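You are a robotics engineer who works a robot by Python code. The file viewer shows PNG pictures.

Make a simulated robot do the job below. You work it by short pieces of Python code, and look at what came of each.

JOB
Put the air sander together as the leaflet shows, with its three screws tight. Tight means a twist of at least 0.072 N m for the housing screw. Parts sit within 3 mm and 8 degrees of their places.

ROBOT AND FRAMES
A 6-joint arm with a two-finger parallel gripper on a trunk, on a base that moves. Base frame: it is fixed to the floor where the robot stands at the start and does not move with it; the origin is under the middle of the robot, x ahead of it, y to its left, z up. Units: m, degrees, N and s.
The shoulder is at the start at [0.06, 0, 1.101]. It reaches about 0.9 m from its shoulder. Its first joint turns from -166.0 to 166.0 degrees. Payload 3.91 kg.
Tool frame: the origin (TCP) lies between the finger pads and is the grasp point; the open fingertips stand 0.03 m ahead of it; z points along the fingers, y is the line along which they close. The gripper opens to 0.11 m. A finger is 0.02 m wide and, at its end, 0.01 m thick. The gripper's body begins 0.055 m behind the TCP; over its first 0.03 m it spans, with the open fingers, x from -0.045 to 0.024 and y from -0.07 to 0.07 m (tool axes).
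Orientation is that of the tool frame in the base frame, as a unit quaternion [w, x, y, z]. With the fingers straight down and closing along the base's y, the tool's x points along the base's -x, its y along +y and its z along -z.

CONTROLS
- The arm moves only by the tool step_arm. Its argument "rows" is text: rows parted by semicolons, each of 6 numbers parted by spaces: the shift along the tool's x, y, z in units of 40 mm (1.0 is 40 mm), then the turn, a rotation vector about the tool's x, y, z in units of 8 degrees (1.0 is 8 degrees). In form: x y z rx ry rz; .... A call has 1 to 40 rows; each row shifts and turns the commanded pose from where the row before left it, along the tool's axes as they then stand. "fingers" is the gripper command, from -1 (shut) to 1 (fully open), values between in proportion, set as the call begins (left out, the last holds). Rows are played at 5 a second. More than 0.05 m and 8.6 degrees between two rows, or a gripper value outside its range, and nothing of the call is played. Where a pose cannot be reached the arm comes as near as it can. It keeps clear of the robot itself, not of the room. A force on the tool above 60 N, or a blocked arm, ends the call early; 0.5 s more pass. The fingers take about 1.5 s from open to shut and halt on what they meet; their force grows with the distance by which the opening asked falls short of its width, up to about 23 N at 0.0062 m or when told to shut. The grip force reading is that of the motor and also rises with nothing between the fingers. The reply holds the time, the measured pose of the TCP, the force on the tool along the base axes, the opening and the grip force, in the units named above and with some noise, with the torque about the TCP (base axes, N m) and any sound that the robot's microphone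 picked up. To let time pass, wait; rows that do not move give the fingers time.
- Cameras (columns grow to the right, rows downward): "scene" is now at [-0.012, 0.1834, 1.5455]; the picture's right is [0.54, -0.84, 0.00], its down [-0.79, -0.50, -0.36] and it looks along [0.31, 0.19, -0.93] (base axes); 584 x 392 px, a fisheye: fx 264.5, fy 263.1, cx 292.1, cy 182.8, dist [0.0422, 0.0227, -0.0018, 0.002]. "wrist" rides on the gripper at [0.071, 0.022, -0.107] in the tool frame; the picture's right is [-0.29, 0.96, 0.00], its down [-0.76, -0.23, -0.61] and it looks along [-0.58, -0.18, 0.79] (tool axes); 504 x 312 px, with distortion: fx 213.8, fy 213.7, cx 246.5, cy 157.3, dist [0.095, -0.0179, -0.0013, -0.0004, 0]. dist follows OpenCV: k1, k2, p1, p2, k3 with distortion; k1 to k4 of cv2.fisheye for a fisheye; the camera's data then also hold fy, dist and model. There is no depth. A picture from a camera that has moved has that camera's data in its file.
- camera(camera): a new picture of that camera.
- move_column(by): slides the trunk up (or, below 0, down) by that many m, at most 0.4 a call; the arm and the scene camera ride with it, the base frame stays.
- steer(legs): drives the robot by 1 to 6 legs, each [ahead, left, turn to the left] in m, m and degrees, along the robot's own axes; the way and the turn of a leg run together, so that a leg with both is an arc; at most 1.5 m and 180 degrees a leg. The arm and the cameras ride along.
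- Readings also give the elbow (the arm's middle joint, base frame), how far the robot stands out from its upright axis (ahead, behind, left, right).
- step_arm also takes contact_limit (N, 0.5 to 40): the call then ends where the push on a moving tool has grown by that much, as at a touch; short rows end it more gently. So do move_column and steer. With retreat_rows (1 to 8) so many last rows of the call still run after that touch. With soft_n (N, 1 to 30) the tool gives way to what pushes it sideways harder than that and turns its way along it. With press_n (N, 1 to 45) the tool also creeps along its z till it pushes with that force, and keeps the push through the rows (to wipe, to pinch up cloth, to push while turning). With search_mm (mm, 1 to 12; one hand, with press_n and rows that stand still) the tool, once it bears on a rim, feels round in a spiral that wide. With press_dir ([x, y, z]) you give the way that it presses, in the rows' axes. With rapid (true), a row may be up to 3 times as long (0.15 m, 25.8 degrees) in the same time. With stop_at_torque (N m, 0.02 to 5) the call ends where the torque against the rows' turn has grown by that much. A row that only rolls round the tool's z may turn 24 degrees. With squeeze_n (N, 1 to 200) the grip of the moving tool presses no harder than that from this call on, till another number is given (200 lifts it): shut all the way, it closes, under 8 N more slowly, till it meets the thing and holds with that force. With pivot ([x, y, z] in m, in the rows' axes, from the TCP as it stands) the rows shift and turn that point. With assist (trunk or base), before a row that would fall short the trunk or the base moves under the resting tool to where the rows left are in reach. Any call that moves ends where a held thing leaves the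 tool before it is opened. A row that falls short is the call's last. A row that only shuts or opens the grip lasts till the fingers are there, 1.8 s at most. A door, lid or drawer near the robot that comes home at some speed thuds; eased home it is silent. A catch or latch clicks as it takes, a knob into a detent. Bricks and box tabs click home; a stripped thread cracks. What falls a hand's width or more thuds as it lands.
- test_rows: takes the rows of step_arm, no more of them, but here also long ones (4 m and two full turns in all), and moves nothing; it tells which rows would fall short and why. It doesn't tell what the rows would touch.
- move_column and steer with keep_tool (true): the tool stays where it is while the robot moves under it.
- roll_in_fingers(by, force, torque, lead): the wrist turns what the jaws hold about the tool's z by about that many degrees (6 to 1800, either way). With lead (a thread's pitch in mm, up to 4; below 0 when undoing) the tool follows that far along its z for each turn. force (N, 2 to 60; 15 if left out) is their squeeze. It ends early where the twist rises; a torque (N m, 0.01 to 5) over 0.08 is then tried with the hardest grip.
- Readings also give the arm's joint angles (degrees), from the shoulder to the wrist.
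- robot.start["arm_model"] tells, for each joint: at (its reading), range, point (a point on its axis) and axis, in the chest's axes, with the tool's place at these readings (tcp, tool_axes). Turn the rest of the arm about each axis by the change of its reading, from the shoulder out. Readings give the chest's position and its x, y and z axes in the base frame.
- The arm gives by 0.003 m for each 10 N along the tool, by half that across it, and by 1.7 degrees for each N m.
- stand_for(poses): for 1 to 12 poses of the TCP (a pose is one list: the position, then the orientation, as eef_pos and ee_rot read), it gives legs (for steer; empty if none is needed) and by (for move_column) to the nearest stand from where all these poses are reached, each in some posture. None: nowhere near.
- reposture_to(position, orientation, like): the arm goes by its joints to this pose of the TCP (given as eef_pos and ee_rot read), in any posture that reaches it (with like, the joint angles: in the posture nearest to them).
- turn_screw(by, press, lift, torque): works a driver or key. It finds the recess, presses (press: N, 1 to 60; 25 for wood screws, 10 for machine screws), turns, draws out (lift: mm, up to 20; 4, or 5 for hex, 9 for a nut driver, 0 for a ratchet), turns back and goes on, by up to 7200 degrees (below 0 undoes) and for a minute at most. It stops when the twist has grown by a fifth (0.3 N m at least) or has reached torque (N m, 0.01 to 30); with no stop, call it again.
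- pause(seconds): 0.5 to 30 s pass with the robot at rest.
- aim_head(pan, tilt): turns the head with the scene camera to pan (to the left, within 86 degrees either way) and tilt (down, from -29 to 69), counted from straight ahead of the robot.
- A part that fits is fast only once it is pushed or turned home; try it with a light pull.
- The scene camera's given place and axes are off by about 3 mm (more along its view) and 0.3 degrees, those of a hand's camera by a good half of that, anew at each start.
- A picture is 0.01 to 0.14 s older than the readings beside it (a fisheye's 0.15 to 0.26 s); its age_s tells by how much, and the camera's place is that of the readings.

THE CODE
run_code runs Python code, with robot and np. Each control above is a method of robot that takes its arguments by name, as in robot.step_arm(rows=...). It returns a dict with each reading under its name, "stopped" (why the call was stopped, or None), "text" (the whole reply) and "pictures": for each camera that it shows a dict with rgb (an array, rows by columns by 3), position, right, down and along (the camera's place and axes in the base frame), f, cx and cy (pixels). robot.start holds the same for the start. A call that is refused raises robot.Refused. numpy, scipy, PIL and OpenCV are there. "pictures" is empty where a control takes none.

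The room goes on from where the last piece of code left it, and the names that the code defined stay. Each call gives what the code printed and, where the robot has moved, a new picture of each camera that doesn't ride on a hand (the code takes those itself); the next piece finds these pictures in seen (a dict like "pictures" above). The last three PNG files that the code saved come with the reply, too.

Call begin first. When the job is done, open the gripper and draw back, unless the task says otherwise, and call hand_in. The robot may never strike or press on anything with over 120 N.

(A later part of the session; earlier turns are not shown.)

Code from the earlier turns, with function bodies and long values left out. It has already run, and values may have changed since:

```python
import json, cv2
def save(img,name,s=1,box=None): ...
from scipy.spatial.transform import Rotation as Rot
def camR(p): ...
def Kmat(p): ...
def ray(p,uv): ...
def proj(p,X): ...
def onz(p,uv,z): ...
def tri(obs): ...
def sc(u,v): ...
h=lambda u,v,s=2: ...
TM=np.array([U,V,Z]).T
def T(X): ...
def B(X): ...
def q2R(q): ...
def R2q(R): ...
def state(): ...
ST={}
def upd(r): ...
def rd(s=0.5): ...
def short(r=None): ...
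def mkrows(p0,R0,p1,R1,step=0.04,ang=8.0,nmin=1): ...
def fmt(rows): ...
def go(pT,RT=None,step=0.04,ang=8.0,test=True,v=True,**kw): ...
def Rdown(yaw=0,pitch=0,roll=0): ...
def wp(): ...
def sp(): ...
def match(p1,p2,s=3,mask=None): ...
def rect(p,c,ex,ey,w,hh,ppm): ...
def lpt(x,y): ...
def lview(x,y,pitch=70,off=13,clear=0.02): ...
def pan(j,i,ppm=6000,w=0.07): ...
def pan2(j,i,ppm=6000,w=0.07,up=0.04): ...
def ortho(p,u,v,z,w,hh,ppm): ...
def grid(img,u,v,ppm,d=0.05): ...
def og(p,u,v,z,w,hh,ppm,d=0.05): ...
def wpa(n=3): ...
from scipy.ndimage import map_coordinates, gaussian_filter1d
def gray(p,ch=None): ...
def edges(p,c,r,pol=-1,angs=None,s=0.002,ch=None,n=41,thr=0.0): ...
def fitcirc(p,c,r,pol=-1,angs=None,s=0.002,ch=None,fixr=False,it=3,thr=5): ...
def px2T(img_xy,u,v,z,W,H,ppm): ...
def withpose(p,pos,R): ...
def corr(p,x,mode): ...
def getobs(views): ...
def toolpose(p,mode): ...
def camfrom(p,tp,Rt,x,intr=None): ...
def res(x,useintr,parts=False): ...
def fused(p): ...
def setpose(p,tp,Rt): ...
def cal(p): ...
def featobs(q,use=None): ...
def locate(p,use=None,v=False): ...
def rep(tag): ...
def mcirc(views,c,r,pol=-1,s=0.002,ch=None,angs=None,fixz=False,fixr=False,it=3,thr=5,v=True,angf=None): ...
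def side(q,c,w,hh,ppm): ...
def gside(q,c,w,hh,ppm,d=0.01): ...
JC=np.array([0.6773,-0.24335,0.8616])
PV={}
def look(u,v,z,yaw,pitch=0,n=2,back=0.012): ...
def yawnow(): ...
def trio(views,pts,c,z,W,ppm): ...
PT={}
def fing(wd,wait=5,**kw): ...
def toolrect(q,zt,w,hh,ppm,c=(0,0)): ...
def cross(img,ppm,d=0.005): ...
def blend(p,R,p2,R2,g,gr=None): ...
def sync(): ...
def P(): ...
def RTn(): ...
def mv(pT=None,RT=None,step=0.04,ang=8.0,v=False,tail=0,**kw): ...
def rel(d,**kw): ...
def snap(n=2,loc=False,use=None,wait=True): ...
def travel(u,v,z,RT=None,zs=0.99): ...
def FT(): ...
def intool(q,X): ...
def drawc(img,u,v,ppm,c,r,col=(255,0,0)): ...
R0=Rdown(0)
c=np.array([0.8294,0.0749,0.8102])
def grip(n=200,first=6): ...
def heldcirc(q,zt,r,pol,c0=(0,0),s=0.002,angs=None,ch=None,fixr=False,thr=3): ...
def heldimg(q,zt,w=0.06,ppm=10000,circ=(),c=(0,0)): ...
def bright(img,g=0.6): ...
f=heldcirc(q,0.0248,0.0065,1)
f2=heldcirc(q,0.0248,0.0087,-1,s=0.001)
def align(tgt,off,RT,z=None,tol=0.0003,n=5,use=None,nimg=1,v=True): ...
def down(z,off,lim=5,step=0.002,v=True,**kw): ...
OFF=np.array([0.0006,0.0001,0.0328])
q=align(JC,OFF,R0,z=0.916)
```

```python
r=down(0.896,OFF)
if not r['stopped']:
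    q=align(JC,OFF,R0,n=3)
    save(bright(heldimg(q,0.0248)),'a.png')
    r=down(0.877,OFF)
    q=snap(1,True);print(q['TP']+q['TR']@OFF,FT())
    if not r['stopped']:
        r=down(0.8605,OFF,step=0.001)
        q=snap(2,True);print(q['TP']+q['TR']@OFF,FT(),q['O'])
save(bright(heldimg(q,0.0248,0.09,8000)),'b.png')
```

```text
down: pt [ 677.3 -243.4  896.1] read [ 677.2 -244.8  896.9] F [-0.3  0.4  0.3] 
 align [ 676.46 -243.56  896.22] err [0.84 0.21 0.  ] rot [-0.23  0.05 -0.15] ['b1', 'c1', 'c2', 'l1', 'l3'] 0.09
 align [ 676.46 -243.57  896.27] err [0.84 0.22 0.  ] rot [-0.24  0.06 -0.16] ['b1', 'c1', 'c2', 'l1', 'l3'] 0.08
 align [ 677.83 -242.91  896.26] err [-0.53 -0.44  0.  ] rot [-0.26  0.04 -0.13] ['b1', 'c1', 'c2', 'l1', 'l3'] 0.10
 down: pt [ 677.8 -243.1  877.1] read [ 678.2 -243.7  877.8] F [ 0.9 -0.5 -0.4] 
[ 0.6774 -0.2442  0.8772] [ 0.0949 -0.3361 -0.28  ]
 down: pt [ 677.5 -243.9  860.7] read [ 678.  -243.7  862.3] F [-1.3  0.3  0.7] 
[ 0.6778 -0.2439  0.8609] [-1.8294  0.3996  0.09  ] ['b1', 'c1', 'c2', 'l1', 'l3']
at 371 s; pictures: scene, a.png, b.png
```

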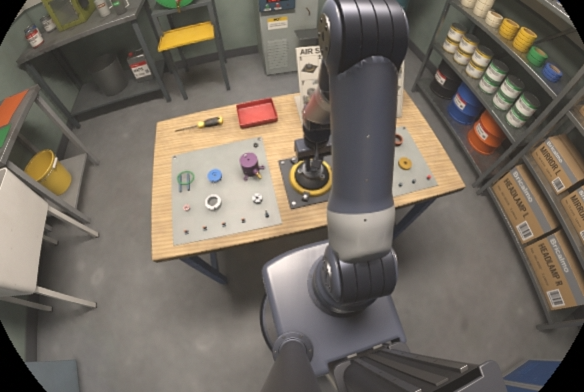

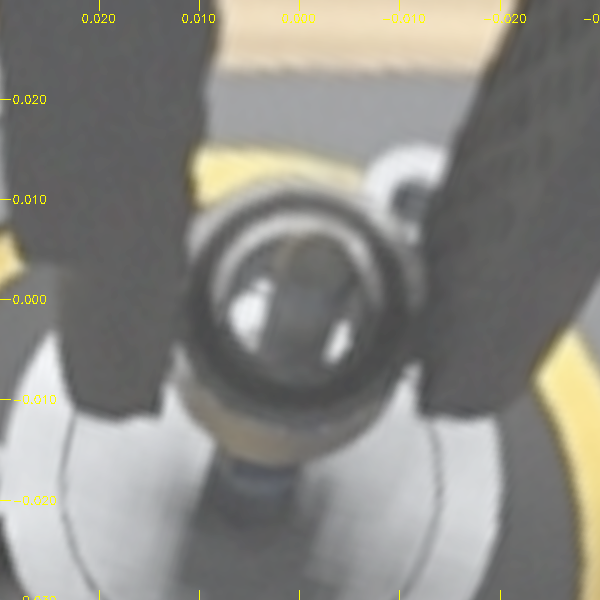

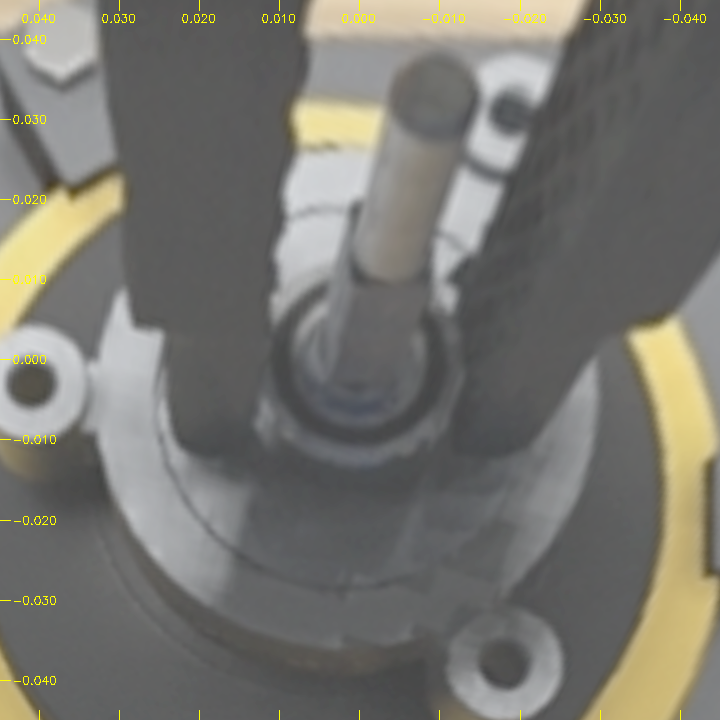

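```python
def creep(off,dz=0.0005,fmax=12,zmin=None,nmax=12,loc=True):
    for k in range(nmax):
        r=rel([0,0,-dz],tail=3);F_=FT()
        X=P()+RTn()@np.array(off)
        s=''
        if loc:
            q=locate(wpa(1));s=str(((q['TP']+q['TR']@np.array(off))*1e3).round(2))+' n%d'%len(q['O'])
        ex=[l for l in r['text'].split('\n') if 'sound' in l or 'click' in l or 'heard' in l]
        print('  cmd z %.1f'%(X[2]*1e3),s,'F',F_.round(1),'M',T(r['moment']).round(2),'w',r['grip_width'],ex or '')
        if F_[2]>fmax or (zmin and X[2]<zmin): break
    return r
r=creep(OFF,fmax=14,zmin=0.855)
```

```text
cmd z 860.5 [ 677.87 -243.59  860.51] n4 F [-2.4 -0.2  0. ] M [-0.04  0.05  0.  ] w 0.0245 
  cmd z 860.0 [ 678.02 -243.43  860.28] n5 F [-2.3 -0.2  3.6] M [-0.    0.04  0.  ] w 0.0245 
  cmd z 859.5 [ 678.05 -243.42  860.27] n5 F [-3.1 -0.2  3.8] M [-0.09  0.05 -0.01] w 0.0245 
  cmd z 859.0 [ 678.07 -243.41  860.23] n5 F [-2.7 -0.4  6.8] M [-0.05  0.09  0.01] w 0.0245 
  cmd z 858.5 [ 678.04 -243.41  860.25] n5 F [-2.8 -0.4  6.7] M [-0.1   0.06 -0.02] w 0.0245 
  cmd z 858.0 [ 678.05 -243.41  860.25] n5 F [-3.1 -0.3  6.5] M [-0.04  0.07 -0.03] w 0.0245 
  cmd z 857.5 [ 678.07 -243.43  860.21] n5 F [-2.7  1.8  9. ] M [-0.02  0.12  0.04] w 0.0245 
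  cmd z 857.0 [ 678.1  -243.47  860.08] n4 F [-2.3  2.   9. ] M [-0.    0.06  0.01] w 0.0245 
  cmd z 856.5 [ 678.18 -243.47  859.56] n4 F [-2.3  2.5 10.2] M [0.01 0.11 0.03] w 0.0245 
  cmd z 856.0 [ 678.19 -243.5   859.53] n4 F [-2.4  2.5 10.7] M [-0.01  0.09  0.04] w 0.0245 
  cmd z 855.5 [ 678.26 -243.5   859.1 ] n4 F [-0.5  1.9 10.7] M [-0.    0.04  0.04] w 0.0245 
  cmd z 855.0 [ 678.24 -243.57  859.06] n4 F [-0.3  1.3 10.7] M [0.01 0.03 0.04] w 0.0247
at 382 s; pictures: scene
```

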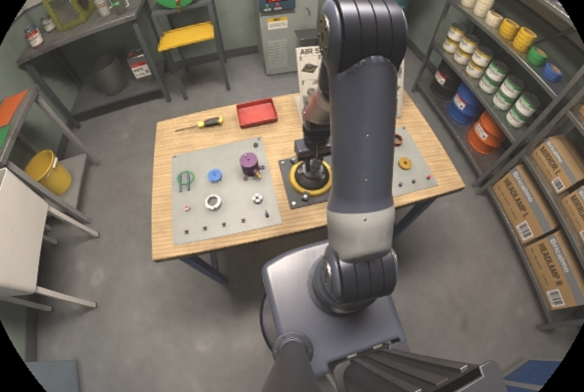

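```python
rel([0,0,0.004],step=0.002,tail=2);short()
fing(0.036,6);short()
rel([0,0,0.075],step=0.015,v=True)
fing(0.08,4)
def jigviews(z=0.965,yaws=(0,70,-70),n=2,c=None):
    out=[];c=JC if c is None else c
    for y in yaws:
        mv([c[0],c[1],z],Rdown(y));out.append(snap(n,True))
    return out
V=jigviews()
mcirc(V,[*JC[:2],0.869],0.0087,-1,s=0.001);mcirc(V,[*JC[:2],0.869],0.0105,1,s=0.001)
mcirc(PV['b1'],PT['b1'],0.0087,-1,s=0.001);mcirc(PV['b1'],PT['b1'],0.0105,1,s=0.001)
save(np.hstack([og(q,*JC[:2],0.869,0.07,0.07,6000,0.01) for q in V]),'a.png')
```

```text
t 382.5 TCP(T) [ 0.6778 -0.2454  0.892 ] z [-0.     0.004 -1.   ] x [-1.    -0.001  0.   ] F [1.3 0.7 1.6] M [ 0.03 -0.03  0.  ] w 0.0247 gf 21.5 J [6.8, 40.9, 0.0, 107.2, 0.4, 31.8, -6.5]  
   >> mean force: [0.18, 0.2, 1.06] | joints allow a turn about the tool's z of: [180.0, -160.0]
t 384.1 TCP(T) [ 0.6796 -0.2438  0.8918] z [ 0.    -0.004 -1.   ] x [-1.    -0.004 -0.   ] F [-0.6  0.1  0.7] M [-0.03  0.04  0.  ] w 0.0355 gf 0.0 J [6.4, 41.0, 0.0, 107.0, -0.5, 31.9, -5.3]  
   >> mean force: [0.31, -0.36, 0.65] | joints allow a turn about the tool's z of: [180.0, -160.0]
t 385.5 TCP(T) [ 0.6781 -0.2429  0.9665] z [ 0.002 -0.005 -1.   ] x [-1.    -0.004 -0.002] F [0.4 0.5 0.6] M [-0.   -0.04 -0.01] w 0.0355 gf 0.0 J [6.1, 29.9, 0.0, 106.1, -0.4, 44.0, -5.2]  
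   >> joints allow a turn about the tool's z of: [170.0, -160.0]
circle c [ 677.34 -243.68  869.89] r 8.63 n 154 med 0.06
circle c [ 677.36 -243.76  869.61] r 10.68 n 163 med 0.07
circle c [828.85  74.53 810.18] r 8.60 n 180 med 0.28
circle c [828.77  74.54 809.89] r 10.71 n 180 med 0.28
at 395 s; pictures: scene, a.png
```

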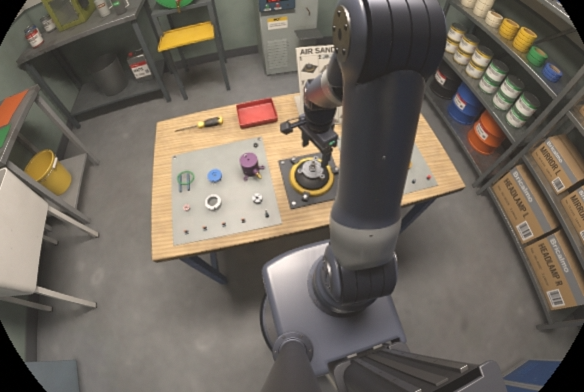

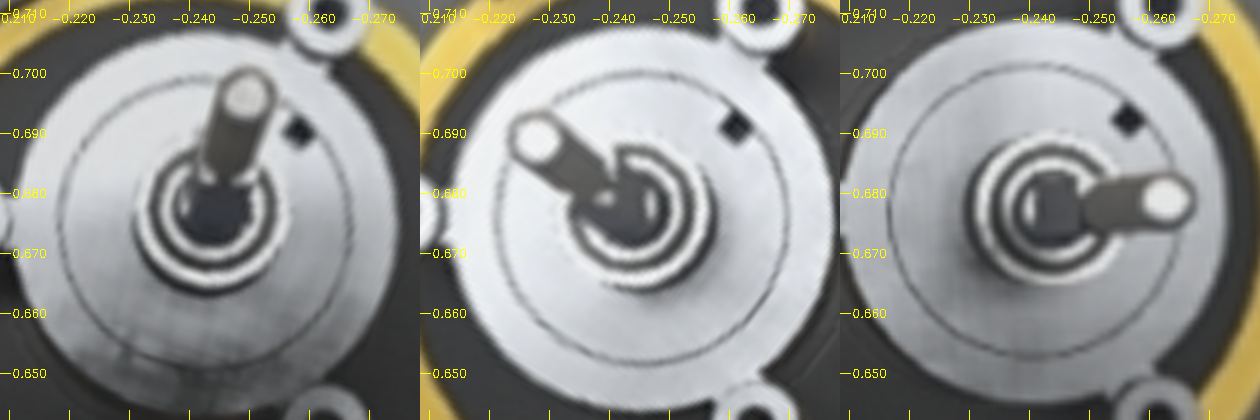

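```python
MAT=0.8033;TIP=0.0305
PH=np.array([0.69317,-0.25959,0.8616])
RP=Rdown(134.4)
mv([0.66,-0.2,0.99],Rdown(40))
fing(0.02,2)
c=np.array([0.5794,-0.0726,0.851])
travel(c[0],c[1],0.895,RP)
q1=snap(2)
mv([c[0],c[1],0.8645],RP,step=0.005,contact_limit=4)
q2=snap(3);print(q2['TP'],P())
def toolside(q,x0,zc,w,hh,ppm):
    """plane x=x0 of the tool frame, seen from the camera's side"""
    qq=setpose(q['raw'],B([0,0,0]),TM@Rdown(0))
    img=rect(qq,[-x0,0,-zc],[0,-1,0],[0,0,1],w,hh,ppm).copy();H,W=img.shape[:2]
    for zz in np.arange(np.ceil((zc-hh/2)/0.01)*0.01,zc+hh/2,0.01):
        y=int(round(H/2+(zz-zc)*ppm-.5));cv2.line(img,(0,y),(10,y),(255,255,0),1);cv2.line(img,(W//2-3,y),(W//2+3,y),(255,0,0),1);cv2.line(img,(W//2,y-3),(W//2,y+3),(255,0,0),1);cv2.putText(img,'%.0f'%(zz*1e3),(12,y+4),0,0.38,(255,255,0),1)
    return img
save(np.hstack([bright(heldimg(q1,q1['TP'][2]-0.851,0.05)),bright(heldimg(q2,q2['TP'][2]-0.851,0.05)),bright(heldimg(q2,q2['TP'][2]-0.819,0.05))]),'a.png')
```

```text
[ 0.5809 -0.0721  0.8653] [ 0.58   -0.0725  0.8649]
at 407 s; pictures: scene, a.png
```

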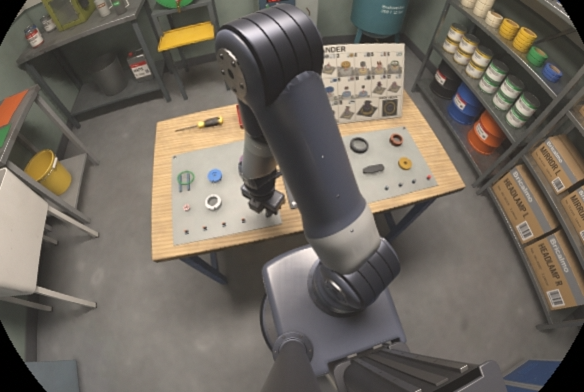

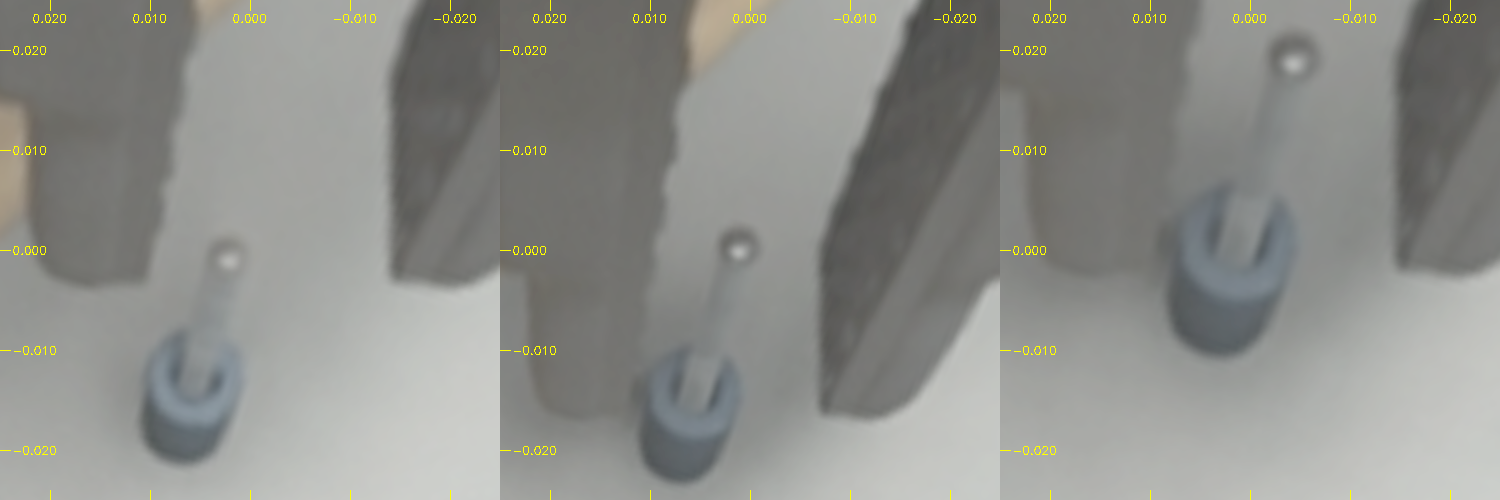

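```python
rel(RTn()@np.array([-0.0005,0.0008,0]),tail=2)
fing(0.01,3);q=snap(2);a=bright(heldimg(q,0.0135,0.05));zs=[q['TP'][2],P()[2]]
grip();print(FT())
q=snap(2);b=bright(heldimg(q,0.0135,0.05));zs+=[q['TP'][2],ST['p'][2]];print(zs)
r=rel([0,0,0.022],step=0.003,contact_limit=8,v=True)
rel([0,0,0.08]);q=snap(3)
save(np.hstack([a,b,bright(toolside(q,0,0.04,0.03,0.0625,8000))]),'a.png')
```

```text
t 412.8 TCP(T) [ 0.5799 -0.0743  0.8661] z [ 0.006  0.003 -1.   ] x [ 0.7   -0.714  0.002] F [1.3 0.4 0.6] M [ 0.04  0.01 -0.02] w 0.0033 gf 23.0 J [-25.6, 41.1, 0.0, 120.0, -0.1, 18.5, -108.1]  
   >> mean force: [0.19, 1.01, -0.04] | joints allow a turn about the tool's z of: [280.0, -60.0]
[ 0.9011  0.4943 -0.04  ]
[np.float64(0.865480297948211), np.float64(0.8650740800998867), np.float64(0.86557738438982), np.float64(0.8661)]
t 415.3 TCP(T) [ 0.5796 -0.0746  0.8887] z [ 0.006  0.003 -1.   ] x [ 0.7   -0.714  0.002] F [-0.3  0.4  0.4] M [-0.03 -0.01 -0.02] w 0.0033 gf 23.5 J [-25.7, 36.6, 0.0, 120.3, -0.1, 22.7, -107.9]  
   >> joints allow a turn about the tool's z of: [280.0, -60.0]
at 417 s; pictures: scene, a.png
```

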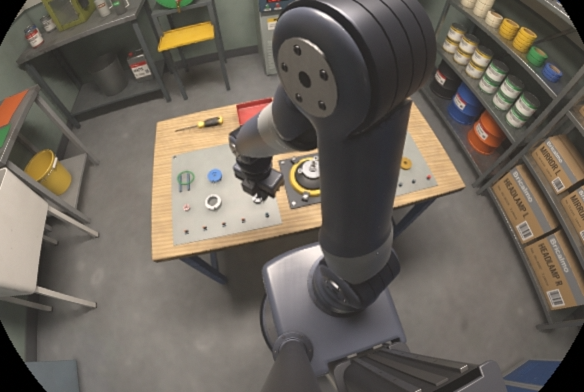

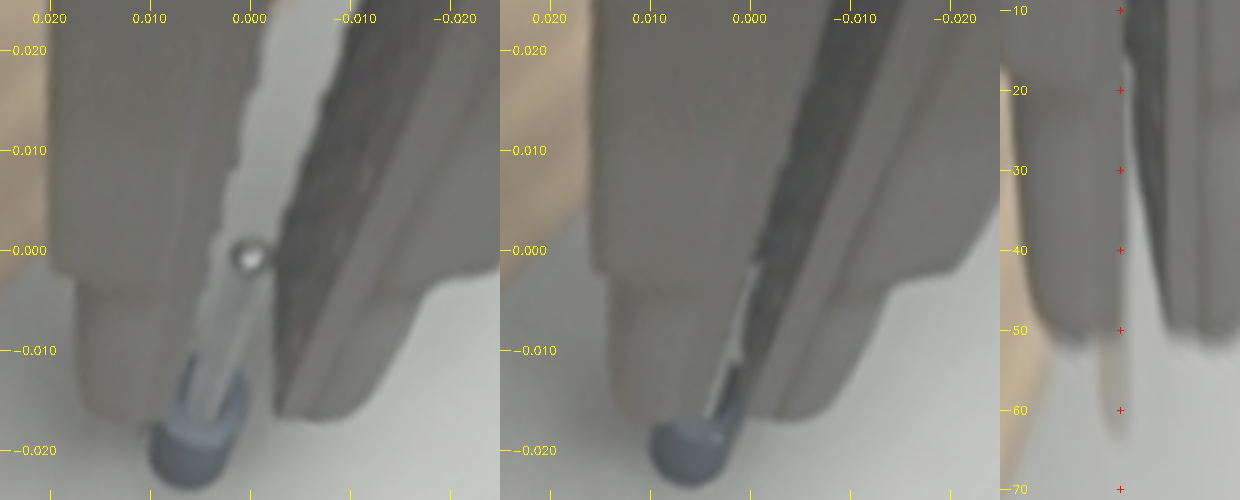

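```python
OFF=np.array([0.0,0.0006,0.0615])
tp=JC+0.024*np.array([np.cos(np.radians(-68)),np.sin(np.radians(-68)),0])
mv([0.62,-0.15,1.02]);mv([tp[0],tp[1],1.02],RP);mv([tp[0],tp[1],0.95],RP,step=0.02)
q=align(tp,OFF,RP,z=0.868,tol=0.001,n=3)
a=bright(toolside(snap(3),0,0.055,0.03,0.04,15000))
r=down(0.858,OFF,lim=2,step=0.0007)
q=snap(3,True);print(q['TP']+q['TR']@OFF,FT(),q['O'])
save(np.hstack([a,bright(toolside(q,0,0.055,0.03,0.04,15000)),bright(heldimg(q,0.0615,0.04,15000))]),'a.png')
```

```text
align [ 684.15 -267.09  887.34] err [  2.14   1.48 -19.34] rot [ 0.09 -0.08 -0.08] ['b1', 'b3', 'c2', 'l2', 'l3'] 0.08
 align [ 687.01 -265.21  867.74] err [-0.72 -0.4   0.26] rot [ 0.09 -0.03 -0.05] ['b1', 'c1', 'c2', 'l2', 'l3'] 0.07
t 425.7 TCP(T) [ 0.6875 -0.2631  0.9226] z [ 0.  0. -1.] x [ 0.7   -0.714  0.   ] F [-0.4 -0.7  1.8] M [-0.02  0.04  0.  ] w 0.0033 gf 22.6 J [9.4, 37.3, 0.0, 104.6, -0.2, 38.1, -143.0] STOP stopped in row 11: the force on the tool changed by as much as was asked; the commanded pose now lies on the row's line, as far along as the tool got
   >> joints allow a turn about the tool's z of: [310.0, -30.0] | stopped in row 11: the force on the tool changed by as much as was asked; the commanded pose now lies on the row's line, as far along as the tool got
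 down: pt [ 686.6 -265.2  861.1] read [ 687.  -263.6  861.1] F [-0.4 -0.7  1.8] STOP
[ 0.6875 -0.2642  0.8617] [-0.3014 -0.2475  1.77  ] ['b1', 'b3', 'c1', 'c2', 'l2', 'l3']
at 426 s; pictures: scene, a.png
```

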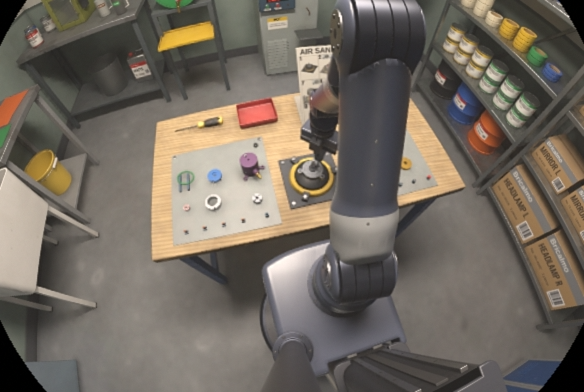

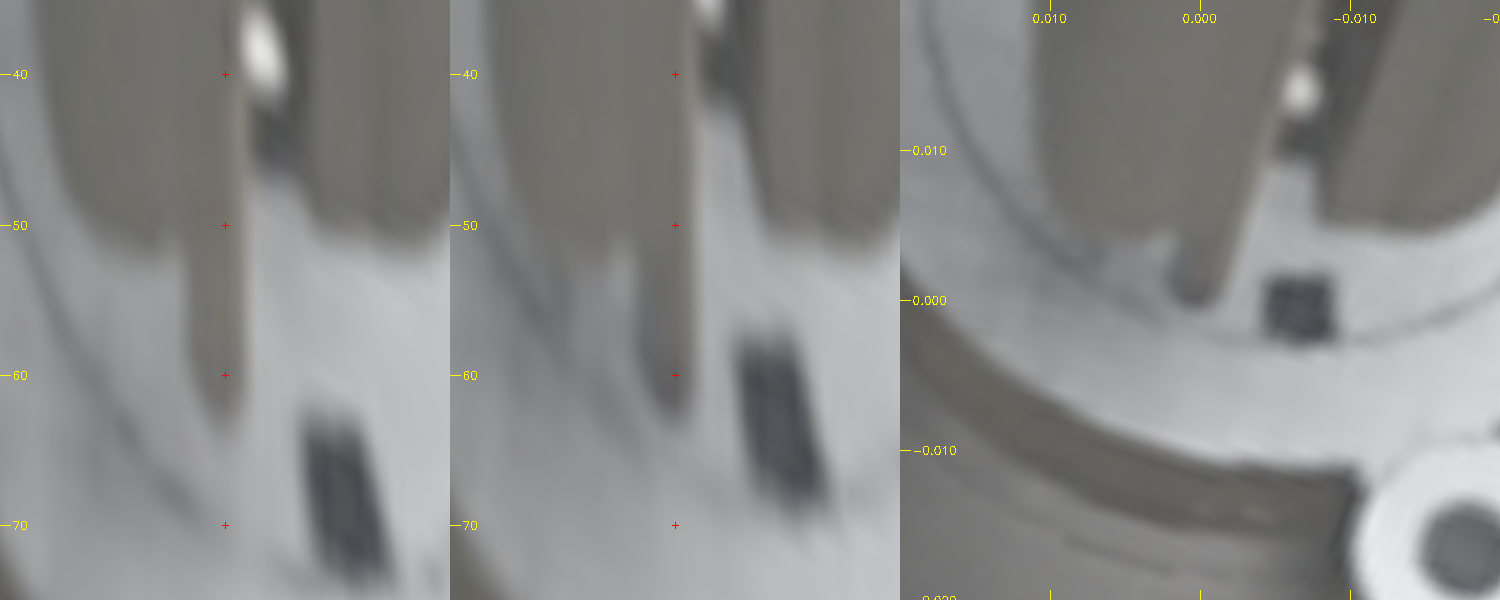

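```python
OFF=np.array([-0.0007,0.00055,0.0615])
rel([0,0,0.003])
q=align(PH,OFF,RP,z=0.8635,tol=0.0003,n=7)
a=bright(heldimg(q,q['TP'][2]-0.8616,0.04,15000))
r=down(0.856,OFF,lim=2.5,step=0.0007)
q=snap(2,True);print(q['TP']+q['TR']@OFF,FT(),q['O'])
save(np.hstack([a,bright(heldimg(q,q['TP'][2]-0.8616,0.04,15000))]),'a.png')
```

```text
align [ 686.83 -263.16  864.39] err [ 6.34  3.57 -0.89] rot [ 0.13 -0.07 -0.06] ['b1', 'b3', 'c1', 'c2', 'l2', 'l3'] 0.07
 align [ 692.9  -260.25  864.27] err [ 0.27  0.66 -0.77] rot [ 0.08 -0.1  -0.05] ['b1', 'b3', 'c1', 'c2', 'l2'] 0.08
 align [ 692.49 -259.73  862.88] err [0.68 0.14 0.62] rot [ 0.1  -0.08 -0.06] ['b1', 'b3', 'c1', 'c2', 'l2', 'l3'] 0.06
 align [ 693.5  -259.32  863.75] err [-0.33 -0.27 -0.25] rot [ 0.14 -0.02 -0.06] ['b1', 'c1', 'c2', 'l2', 'l3'] 0.08
 align [ 693.41 -259.32  863.69] err [-0.24 -0.27 -0.19] rot [ 0.13 -0.02 -0.02] ['b1', 'b3', 'c1', 'c2', 'l2', 'l3'] 0.09
 align [ 693.84 -260.11  863.21] err [-0.67  0.52  0.29] rot [ 0.11 -0.05 -0.04] ['b1', 'b3', 'c1', 'c2', 'l2', 'l3'] 0.06
 align [ 693.43 -259.57  863.74] err [-0.26 -0.02 -0.24] rot [ 0.07 -0.02 -0.06] ['b1', 'c1', 'c2', 'l2', 'l3'] 0.10
 down: pt [ 693.3 -259.7  856.2] read [ 692.5 -260.9  858.1] F [-0.4 -0.8  0.9] 
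[ 0.6925 -0.2599  0.8562] [0.2415 0.2889 0.16  ] ['b1', 'b3', 'c1', 'c2', 'l2', 'l3']
at 437 s; pictures: scene, a.png
```

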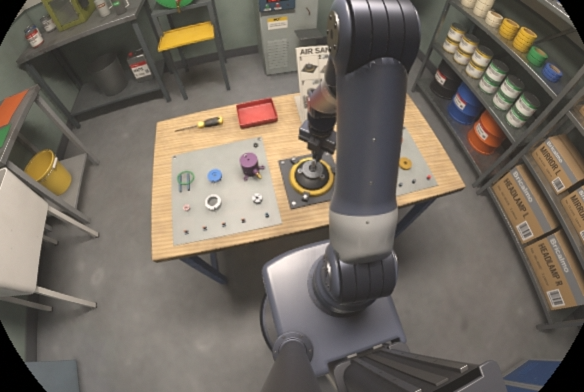

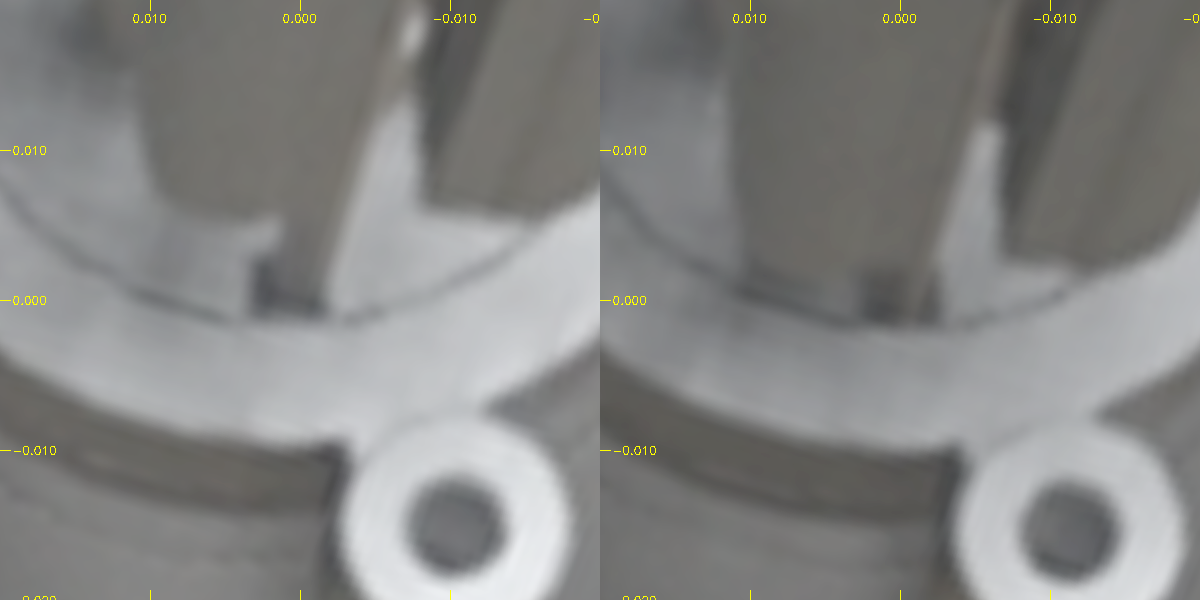

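```python
r=down(0.845,OFF,lim=3,step=0.001)
q=snap(1,True);print(q['TP']+q['TR']@OFF,FT(),q['O'])
r=creep(OFF,fmax=5,nmax=5)
```

```text
t 438.5 TCP(T) [ 0.6928 -0.2599  0.9138] z [-0.    -0.003 -1.   ] x [ 0.7   -0.714  0.002] F [ 0.6 -1.1  1.8] M [-0.03 -0.05 -0.03] w 0.0033 gf 23.0 J [8.7, 39.1, 0.0, 103.9, -0.3, 36.8, -142.1] STOP stopped in row 7: the force on the tool changed by as much as was asked; the commanded pose now lies on the row's line, as far along as the tool got
   >> joints allow a turn about the tool's z of: [310.0, -30.0] | stopped in row 7: the force on the tool changed by as much as was asked; the commanded pose now lies on the row's line, as far along as the tool got
 down: pt [ 692.6 -259.9  852.3] read [ 691.9 -259.8  852.3] F [ 0.6 -1.1  1.8] STOP
[ 0.6926 -0.2598  0.8517] [ 1.4637 -1.5929  1.66  ] ['b1', 'c1', 'c2', 'l2', 'l3']
  cmd z 851.4 [ 692.88 -259.56  851.63] n5 F [-0.8 -0.4  1.6] M [-0.01  0.02 -0.03] w 0.0033 
  cmd z 851.0 [ 692.98 -259.45  851.62] n6 F [-0.4 -0.4  1.6] M [-0.01  0.03  0.02] w 0.0033 
  cmd z 850.5 [ 692.93 -259.5   851.63] n6 F [ 0.3 -0.4  3.9] M [ 0.   -0.02 -0.03] w 0.0033 
  cmd z 850.0 [ 692.95 -259.46  851.61] n6 F [ 0.1 -1.1  3.6] M [-0.05 -0.03  0.02] w 0.0033 
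  cmd z 849.5 [ 692.97 -259.44  851.6 ] n6 F [ 0.3 -1.2  4.2] M [-0.04 -0.06 -0.02] w 0.0033
at 444 s; pictures: scene
```

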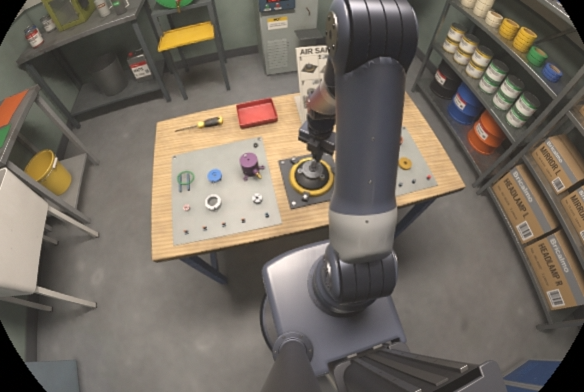

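```python
rel([0,0,0.0015],tail=2);print(FT())
fing(0.014,6);short()
rel([0,0,0.055],step=0.008,contact_limit=4)
fing(0.08,3)
V=jigviews(yaws=(134,50,-40))
save(np.hstack([og(q,*PH[:2],0.8985,0.05,0.05,8000,0.01) for q in V]),'a.png')
```

```text
[ 0.8103 -0.2144  1.4   ]
t 445.8 TCP(T) [ 0.6929 -0.26    0.9126] z [ 0.001 -0.004 -1.   ] x [ 0.7   -0.714  0.004] F [-0.5  0.3  0.9] M [-0.01  0.01 -0.01] w 0.0143 gf 0.0 J [8.6, 39.2, 0.0, 104.0, -0.3, 36.8, -142.0]  
   >> mean force: [0.31, -0.04, 0.04] | joints allow a turn about the tool's z of: [310.0, -30.0]
at 458 s; pictures: scene, a.png
```

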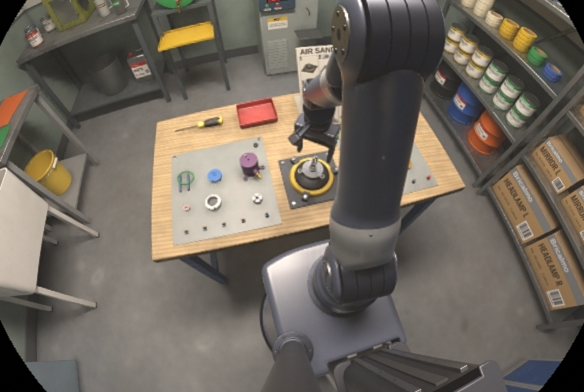

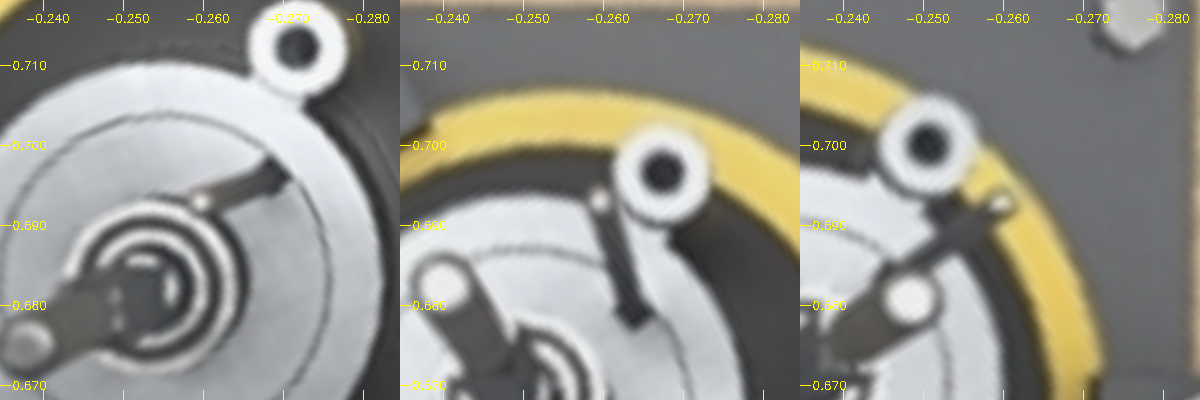

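```python
def polar(q,c,r0,r1,a0,a1,ppm=20000):
    rs=np.linspace(r1,r0,int((r1-r0)*ppm));rm=(r0+r1)/2
    an=np.radians(np.linspace(a1,a0,int(np.radians(a1-a0)*rm*ppm)))
    G=np.array(c)[None,None]+rs[:,None,None]*np.stack([np.cos(an),np.sin(an),0*an],1)[None]
    uv=proj(q,B(G.reshape(-1,3))).reshape(len(rs),len(an),2).astype(np.float32)
    img=cv2.remap(q['rgb'],uv[...,0],uv[...,1],cv2.INTER_CUBIC);return img,rs,np.degrees(an)
def notch(q,c,a,r0=0.0218,r1=0.0242,wd=0.0047,span=22):
    img,rs,an=polar(q,c,r0,r1,a-span,a+span)
    pr=img.astype(float).mean(0);g=np.linalg.norm(gaussian_filter1d(pr,4,axis=0,order=1),axis=1)
    da=abs(an[1]-an[0]);w=np.degrees(wd/((r0+r1)/2))/da
    best=None
    for ww in range(int(w*0.82),int(w*1.2)):
        s=np.sqrt(g[:-ww]*g[ww:]);k=s.argmax()
        if best is None or s[k]>best[0]: best=(s[k],k,ww)
    _,k,ww=best
    return (an[k]+an[k+ww])/2,np.radians(ww*da)*(r0+r1)/2
def drawl(img,u,v,ppm,A,Bp,col=(255,0,0)):
    H,W=img.shape[:2];f=lambda c:(int(round((W/2-(c[1]-v)*ppm-.5)*16)),int(round((H/2-(c[0]-u)*ppm-.5)*16)))
    cv2.line(img,f(A),f(Bp),col,1,cv2.LINE_AA,4);return img
def dirv(a): return np.array([np.cos(np.radians(a)),np.sin(np.radians(a)),0])
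for q in PV['front']: print(notch(q,np.r_[fitcirc(q,PT['front'],0.025,0)['c']],-53))
c=PT['front'].copy();c[2]=0.8153
RG=Rdown(82)
travel(c[0],c[1],0.875,RG,zs=0.98);fing(0.066,3)
q=snap(2);f=fitcirc(q,c,0.0064,1,s=0.002,thr=2);print(f['c'],f['r'],f['e'],intool(q,f['c']),notch(q,f['c'],-53))
save(bright(drawc(og(q,*c,0.08,0.08,8000,0.01),c[0],c[1],8000,f['c'],0.025)),'a.png')
```

```text
(np.float64(-54.125), np.float64(0.005118178031473226))
(np.float64(-53.75), np.float64(0.0049174651674938836))
(np.float64(-53.375), np.float64(0.0044156830075455285))
[ 0.6492 -0.5889  0.8153] 0.006370246880418213 0.07458076754949085 [0.002  0.0007 0.0583] (np.float64(-53.5625), np.float64(0.004666574087519706))
at 465 s; pictures: scene, a.png
```

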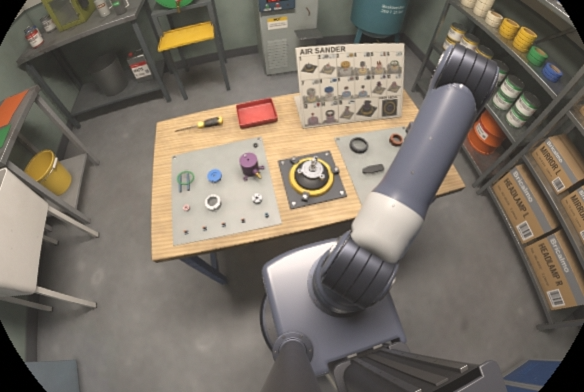

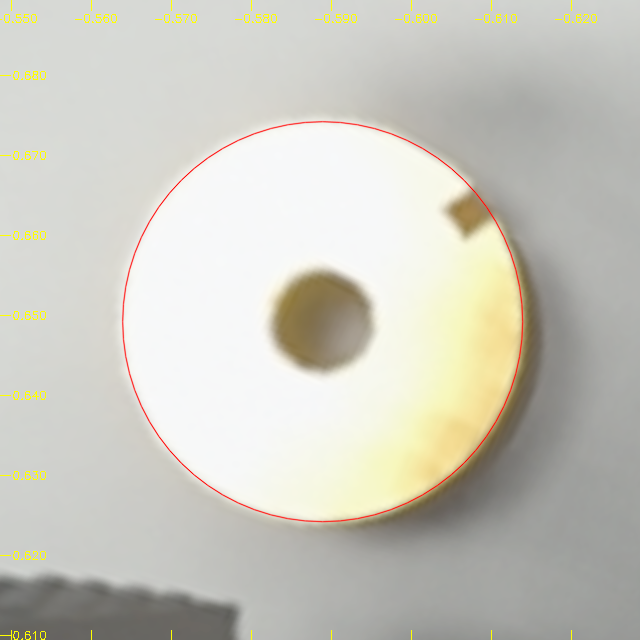

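```python
def descend(c,z,RT,lim=4):
    mv([c[0],c[1],z+0.008],RT,step=0.005,contact_limit=lim)
    snap(1)
    r=mv([c[0],c[1],z],RT,step=0.002,contact_limit=lim)
    q=snap(2);print('at',q['TP'],P(),'F',FT().round(1));return q
def tool2ang(a,yaw): return a+yaw
c=np.array([0.6493,-0.5887,0.8153])
q=descend(c,0.838,RG);zs=[q['TP'][2],P()[2]]
f=heldcirc(q,np.mean(zs)-c[2],0.0064,1,thr=2);print(f['t'],f['r'],f['e'])
grip();q=snap(1);zs+=[q['TP'][2]];ZT=np.mean(zs)-c[2];print(ZT)
rel([0,0,0.02],step=0.005);rel([0,0,0.08])
q=snap(3);f=heldcirc(q,ZT,0.0064,0,thr=2);print(f['t'],f['r'],f['e'])
f2=heldcirc(q,ZT,0.025,0,angs=np.r_[-55:55:3,125:235:3]);print(f2['t'],f2['r'],f2['e'],notch(f2['q'],f2['c'],-135.6))
save(bright(heldimg(q,ZT,0.07,circ=[f,f2])),'a.png')
```

```text
at [ 0.6493 -0.5887  0.838 ] [ 0.6493 -0.5887  0.8381] F [-0.2  0.   0.3]
[0.0005 0.0006 0.0228] 0.006442244827083729 0.0365642454473146
t 473.8 TCP(T) [ 0.6494 -0.5887  0.8389] z [ 0.001  0.002 -1.   ] x [-0.142 -0.99  -0.003] F [ 0.2 -0.1  0.6] M [-0.03  0.02 -0.01] w 0.0495 gf 21.9 J [49.3, 60.4, 0.0, 76.6, 0.2, 43.1, -130.6]  
   >> mean force: [-0.13, -0.06, 0.15] | joints allow a turn about the tool's z of: [300.0, -40.0]
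0.022897181884410367
[-0.0006  0.0004  0.0229] 0.006536501891881971 0.0695503742966729
[-0.0007  0.0004  0.0229] 0.02509718551047358 0.08830233594960164 (np.float64(-135.85), np.float64(0.004616395871525002))
at 477 s; pictures: scene, a.png
```

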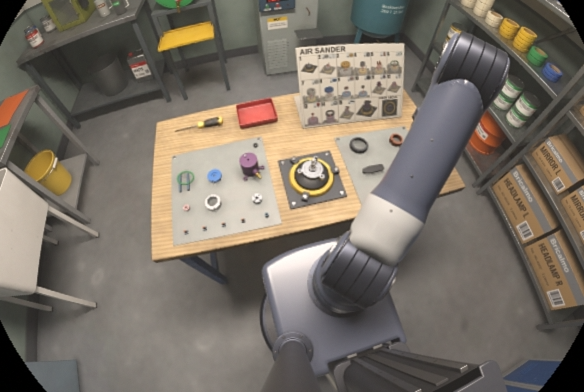

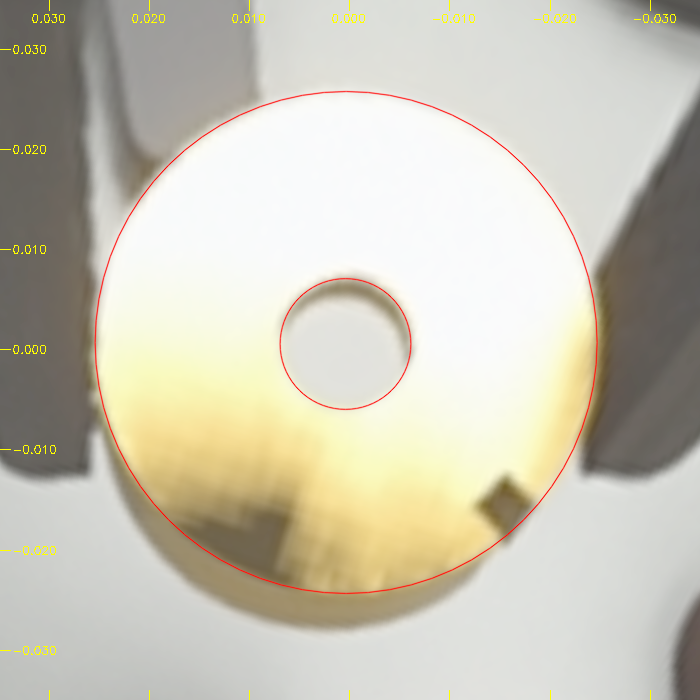

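```python
OFF=np.array([-0.0006,0.0004,ZT+0.012]);RJ=Rdown(89.9)
travel(JC[0],JC[1],0.956,RJ,zs=0.98)
q=align(JC,OFF,RJ,z=0.915,n=4,tol=0.0005)
r=down(0.901,OFF,lim=3)
q=align(JC,OFF,RJ,z=0.901,n=4,nimg=2)
def pinmark(img,q,zt,ppm,X,r,col=(0,0,255)):
    t=intool(q,X);return drawc(img,0,0,ppm,[-t[0],t[1]],r,col)
img=bright(heldimg(q,ZT,0.08,10000));pinmark(img,q,ZT,10000,np.r_[PH[:2],q['TP'][2]-ZT],0.002);pinmark(img,q,ZT,10000,np.r_[JC[:2],q['TP'][2]-ZT],0.006)
save(img,'a.png')
```

```text
align [ 675.76 -241.64  920.43] err [ 1.54 -1.71 -5.43] rot [0.16 0.03 0.15] ['b4', 'c3', 'l2', 'l3'] 0.04
 align [ 677.03 -243.16  915.56] err [ 0.27 -0.19 -0.56] rot [0.12 0.13 0.15] ['b4', 'c3', 'l2', 'l3'] 0.03
 down: pt [ 677.1 -243.3  901.1] read [ 677.  -244.5  901.9] F [-0.7 -0.3 -1.4] 
 align [ 677.52 -243.59  901.73] err [-0.22  0.24 -0.73] rot [0.13 0.08 0.18] ['b4', 'c3', 'l2', 'l3'] 0.04
 align [ 677.11 -242.94  900.73] err [ 0.19 -0.41  0.27] rot [0.14 0.09 0.15] ['b4', 'c3', 'l2', 'l3'] 0.05
 align [ 677.81 -242.6   900.77] err [-0.51 -0.75  0.23] rot [0.15 0.08 0.11] ['b4', 'c3', 'l2', 'l3'] 0.03
 align [ 677.44 -243.83  901.29] err [-0.14  0.48 -0.29] rot [0.17 0.11 0.2 ] ['b2', 'b4', 'c3', 'l2', 'l3'] 0.06
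at 488 s; pictures: scene, a.png
```

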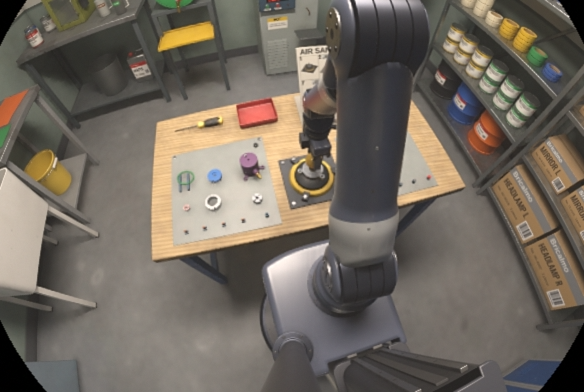

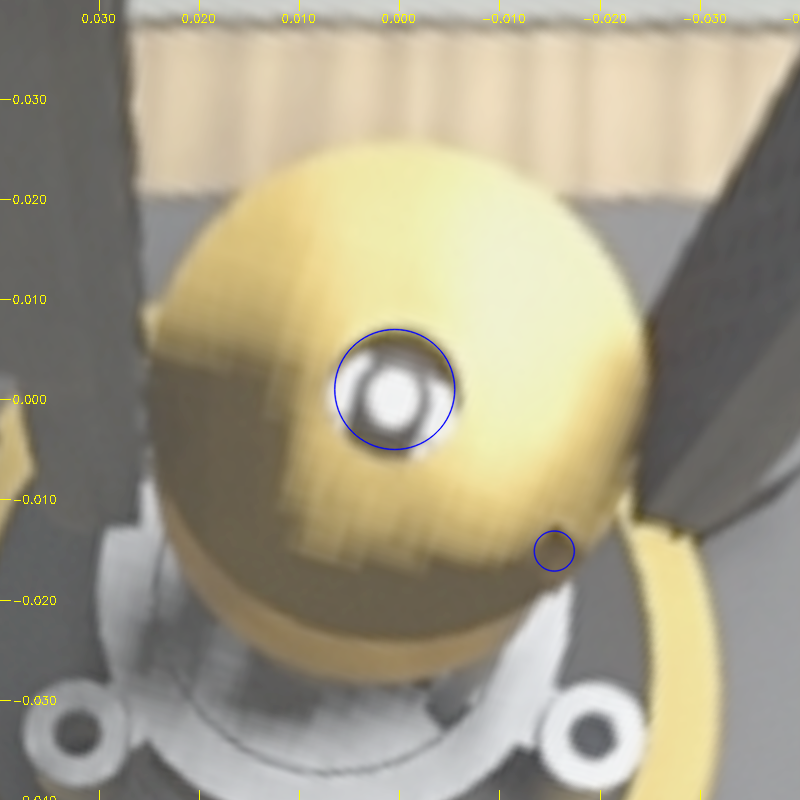

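```python
def where(off,n=1,use=None):
    q=snap(n,True,use);X=q['TP']+q['TR']@np.array(off);print(' where',(X*1e3).round(2),'F',FT().round(1),'M',T(ST['r']['moment']).round(2),q['O'],'%.2f'%q.get('e',-1));return q
rel([0,0.0003,-0.001])
r=down(0.885,OFF,lim=3.5,step=0.001);q=where(OFF,2)
a=bright(heldimg(q,ZT,0.08,7000))
if not r['stopped']:
    q=align(JC,OFF,RJ,n=3)
    r=down(0.859,OFF,lim=3.5,step=0.001);q=where(OFF,2)
save(np.hstack([a,bright(heldimg(q,ZT,0.08,7000))]),'a.png')
```

```text
down: pt [ 677.4 -243.5  885. ] read [ 677.1 -244.5  884.6] F [ 0.6  0.1 -1.1] 
 where [ 676.64 -243.79  884.46] F [ 0.   0.2 -1.8] M [0.01 0.02 0.04] ['b2', 'b4', 'c3', 'l2', 'l3'] 0.09
 align [ 676.67 -243.81  884.48] err [0.63 0.46 0.  ] rot [0.24 0.06 0.21] ['b2', 'b4', 'c3', 'l2', 'l3'] 0.09
 align [ 677.32 -243.41  883.3 ] err [-0.02  0.06  0.  ] rot [-0.29  0.14 -0.33] ['b4', 'c3', 'l2'] 0.05
t 499.7 TCP(T) [ 0.6782 -0.2441  0.8974] z [ 0.004  0.006 -1.   ] x [ 0.004 -1.    -0.006] F [-0.  -0.1 -1.3] M [ 0.    0.01 -0.04] w 0.0495 gf 22.1 J [6.8, 40.1, 0.0, 107.4, 0.7, 32.3, -96.9] STOP stopped in row 25: the force on the tool changed by as much as was asked; the commanded pose now lies on the row's line, as far along as the tool got
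   >> joints allow a turn about the tool's z of: [270.0, -70.0] | stopped in row 25: the force on the tool changed by as much as was asked; the commanded pose now lies on the row's line, as far along as the tool got
 down: pt [ 677.3 -243.5  862.5] read [ 677.8 -243.4  862.5] F [-0.  -0.1 -1.3] STOP
 where [ 677.66 -242.73  861.8 ] F [ 0.2 -0.1 -1.8] M [-0.05  0.03 -0.01] ['b4', 'c3', 'l1', 'l2', 'l3'] 0.17
at 500 s; pictures: scene, a.png
```

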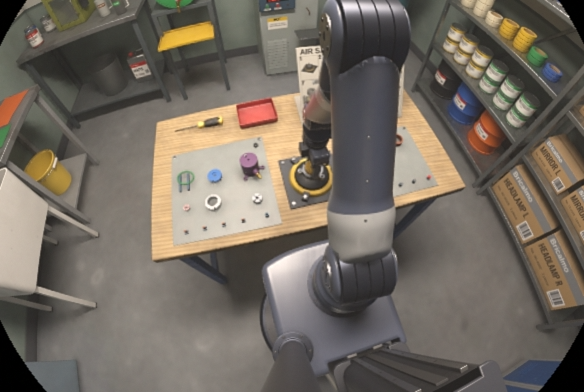

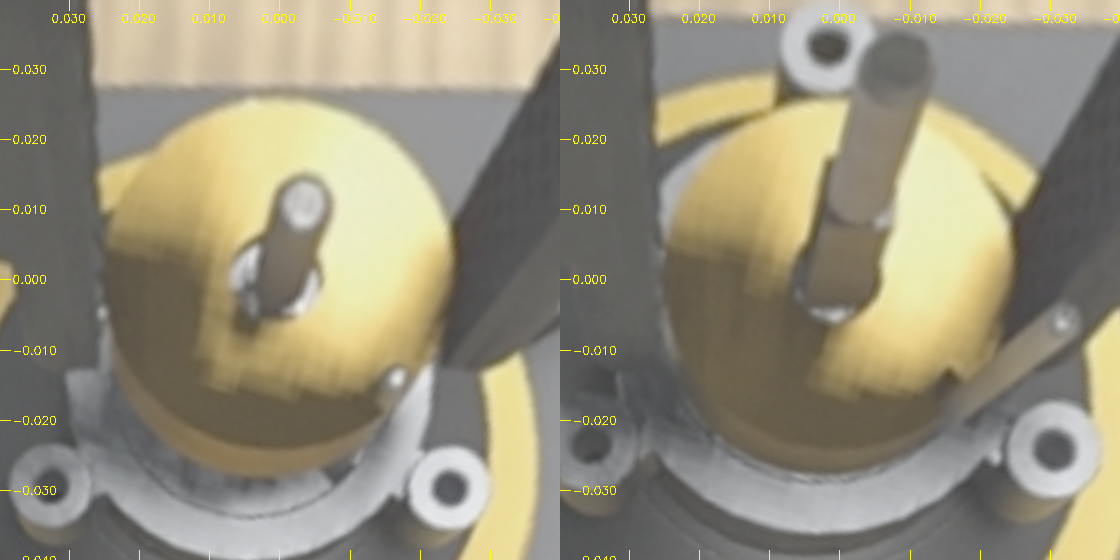

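```python
r=creep(OFF,fmax=2,nmax=5)
fing(0.06,6);short()
rel([0,0,0.07],step=0.008,contact_limit=4)
fing(0.09,3)
V=jigviews(yaws=(134,50,-40))
save(np.vstack([np.hstack([og(q,*PH[:2],0.8985,0.05,0.05,8000,0.01) for q in V]),np.hstack([og(q,*JC[:2],0.8738,0.08,0.08,5000,0.01) for q in V])]),'a.png')
mcirc(V,[*JC[:2],0.8738],0.025,0)
```

```text
cmd z 861.6 [ 677.68 -242.72  861.76] n4 F [-0.   0.2 -1.5] M [-0.01  0.    0.  ] w 0.0495 
  cmd z 861.2 [ 677.86 -242.98  861.58] n5 F [ 0.1 -0.4  1.1] M [-0.01  0.02  0.  ] w 0.0495 
  cmd z 860.7 [ 677.77 -242.87  861.55] n5 F [ 0.8 -1.7  4.4] M [0.   0.04 0.02] w 0.0495 
t 504.9 TCP(T) [ 0.6784 -0.2444  0.8978] z [-0.001  0.004 -1.   ] x [ 0.002 -1.    -0.004] F [ 0.3 -0.2 -0.2] M [-0.01  0.03 -0.02] w 0.0594 gf 0.0 J [6.8, 40.1, 0.0, 107.3, 0.5, 32.6, -96.8]  
   >> mean force: [-0.26, -0.3, -0.03] | joints allow a turn about the tool's z of: [270.0, -70.0]
circle c [ 677.85 -242.86  873.51] r 25.16 n 170 med 0.15
at 518 s; pictures: scene, a.png
```

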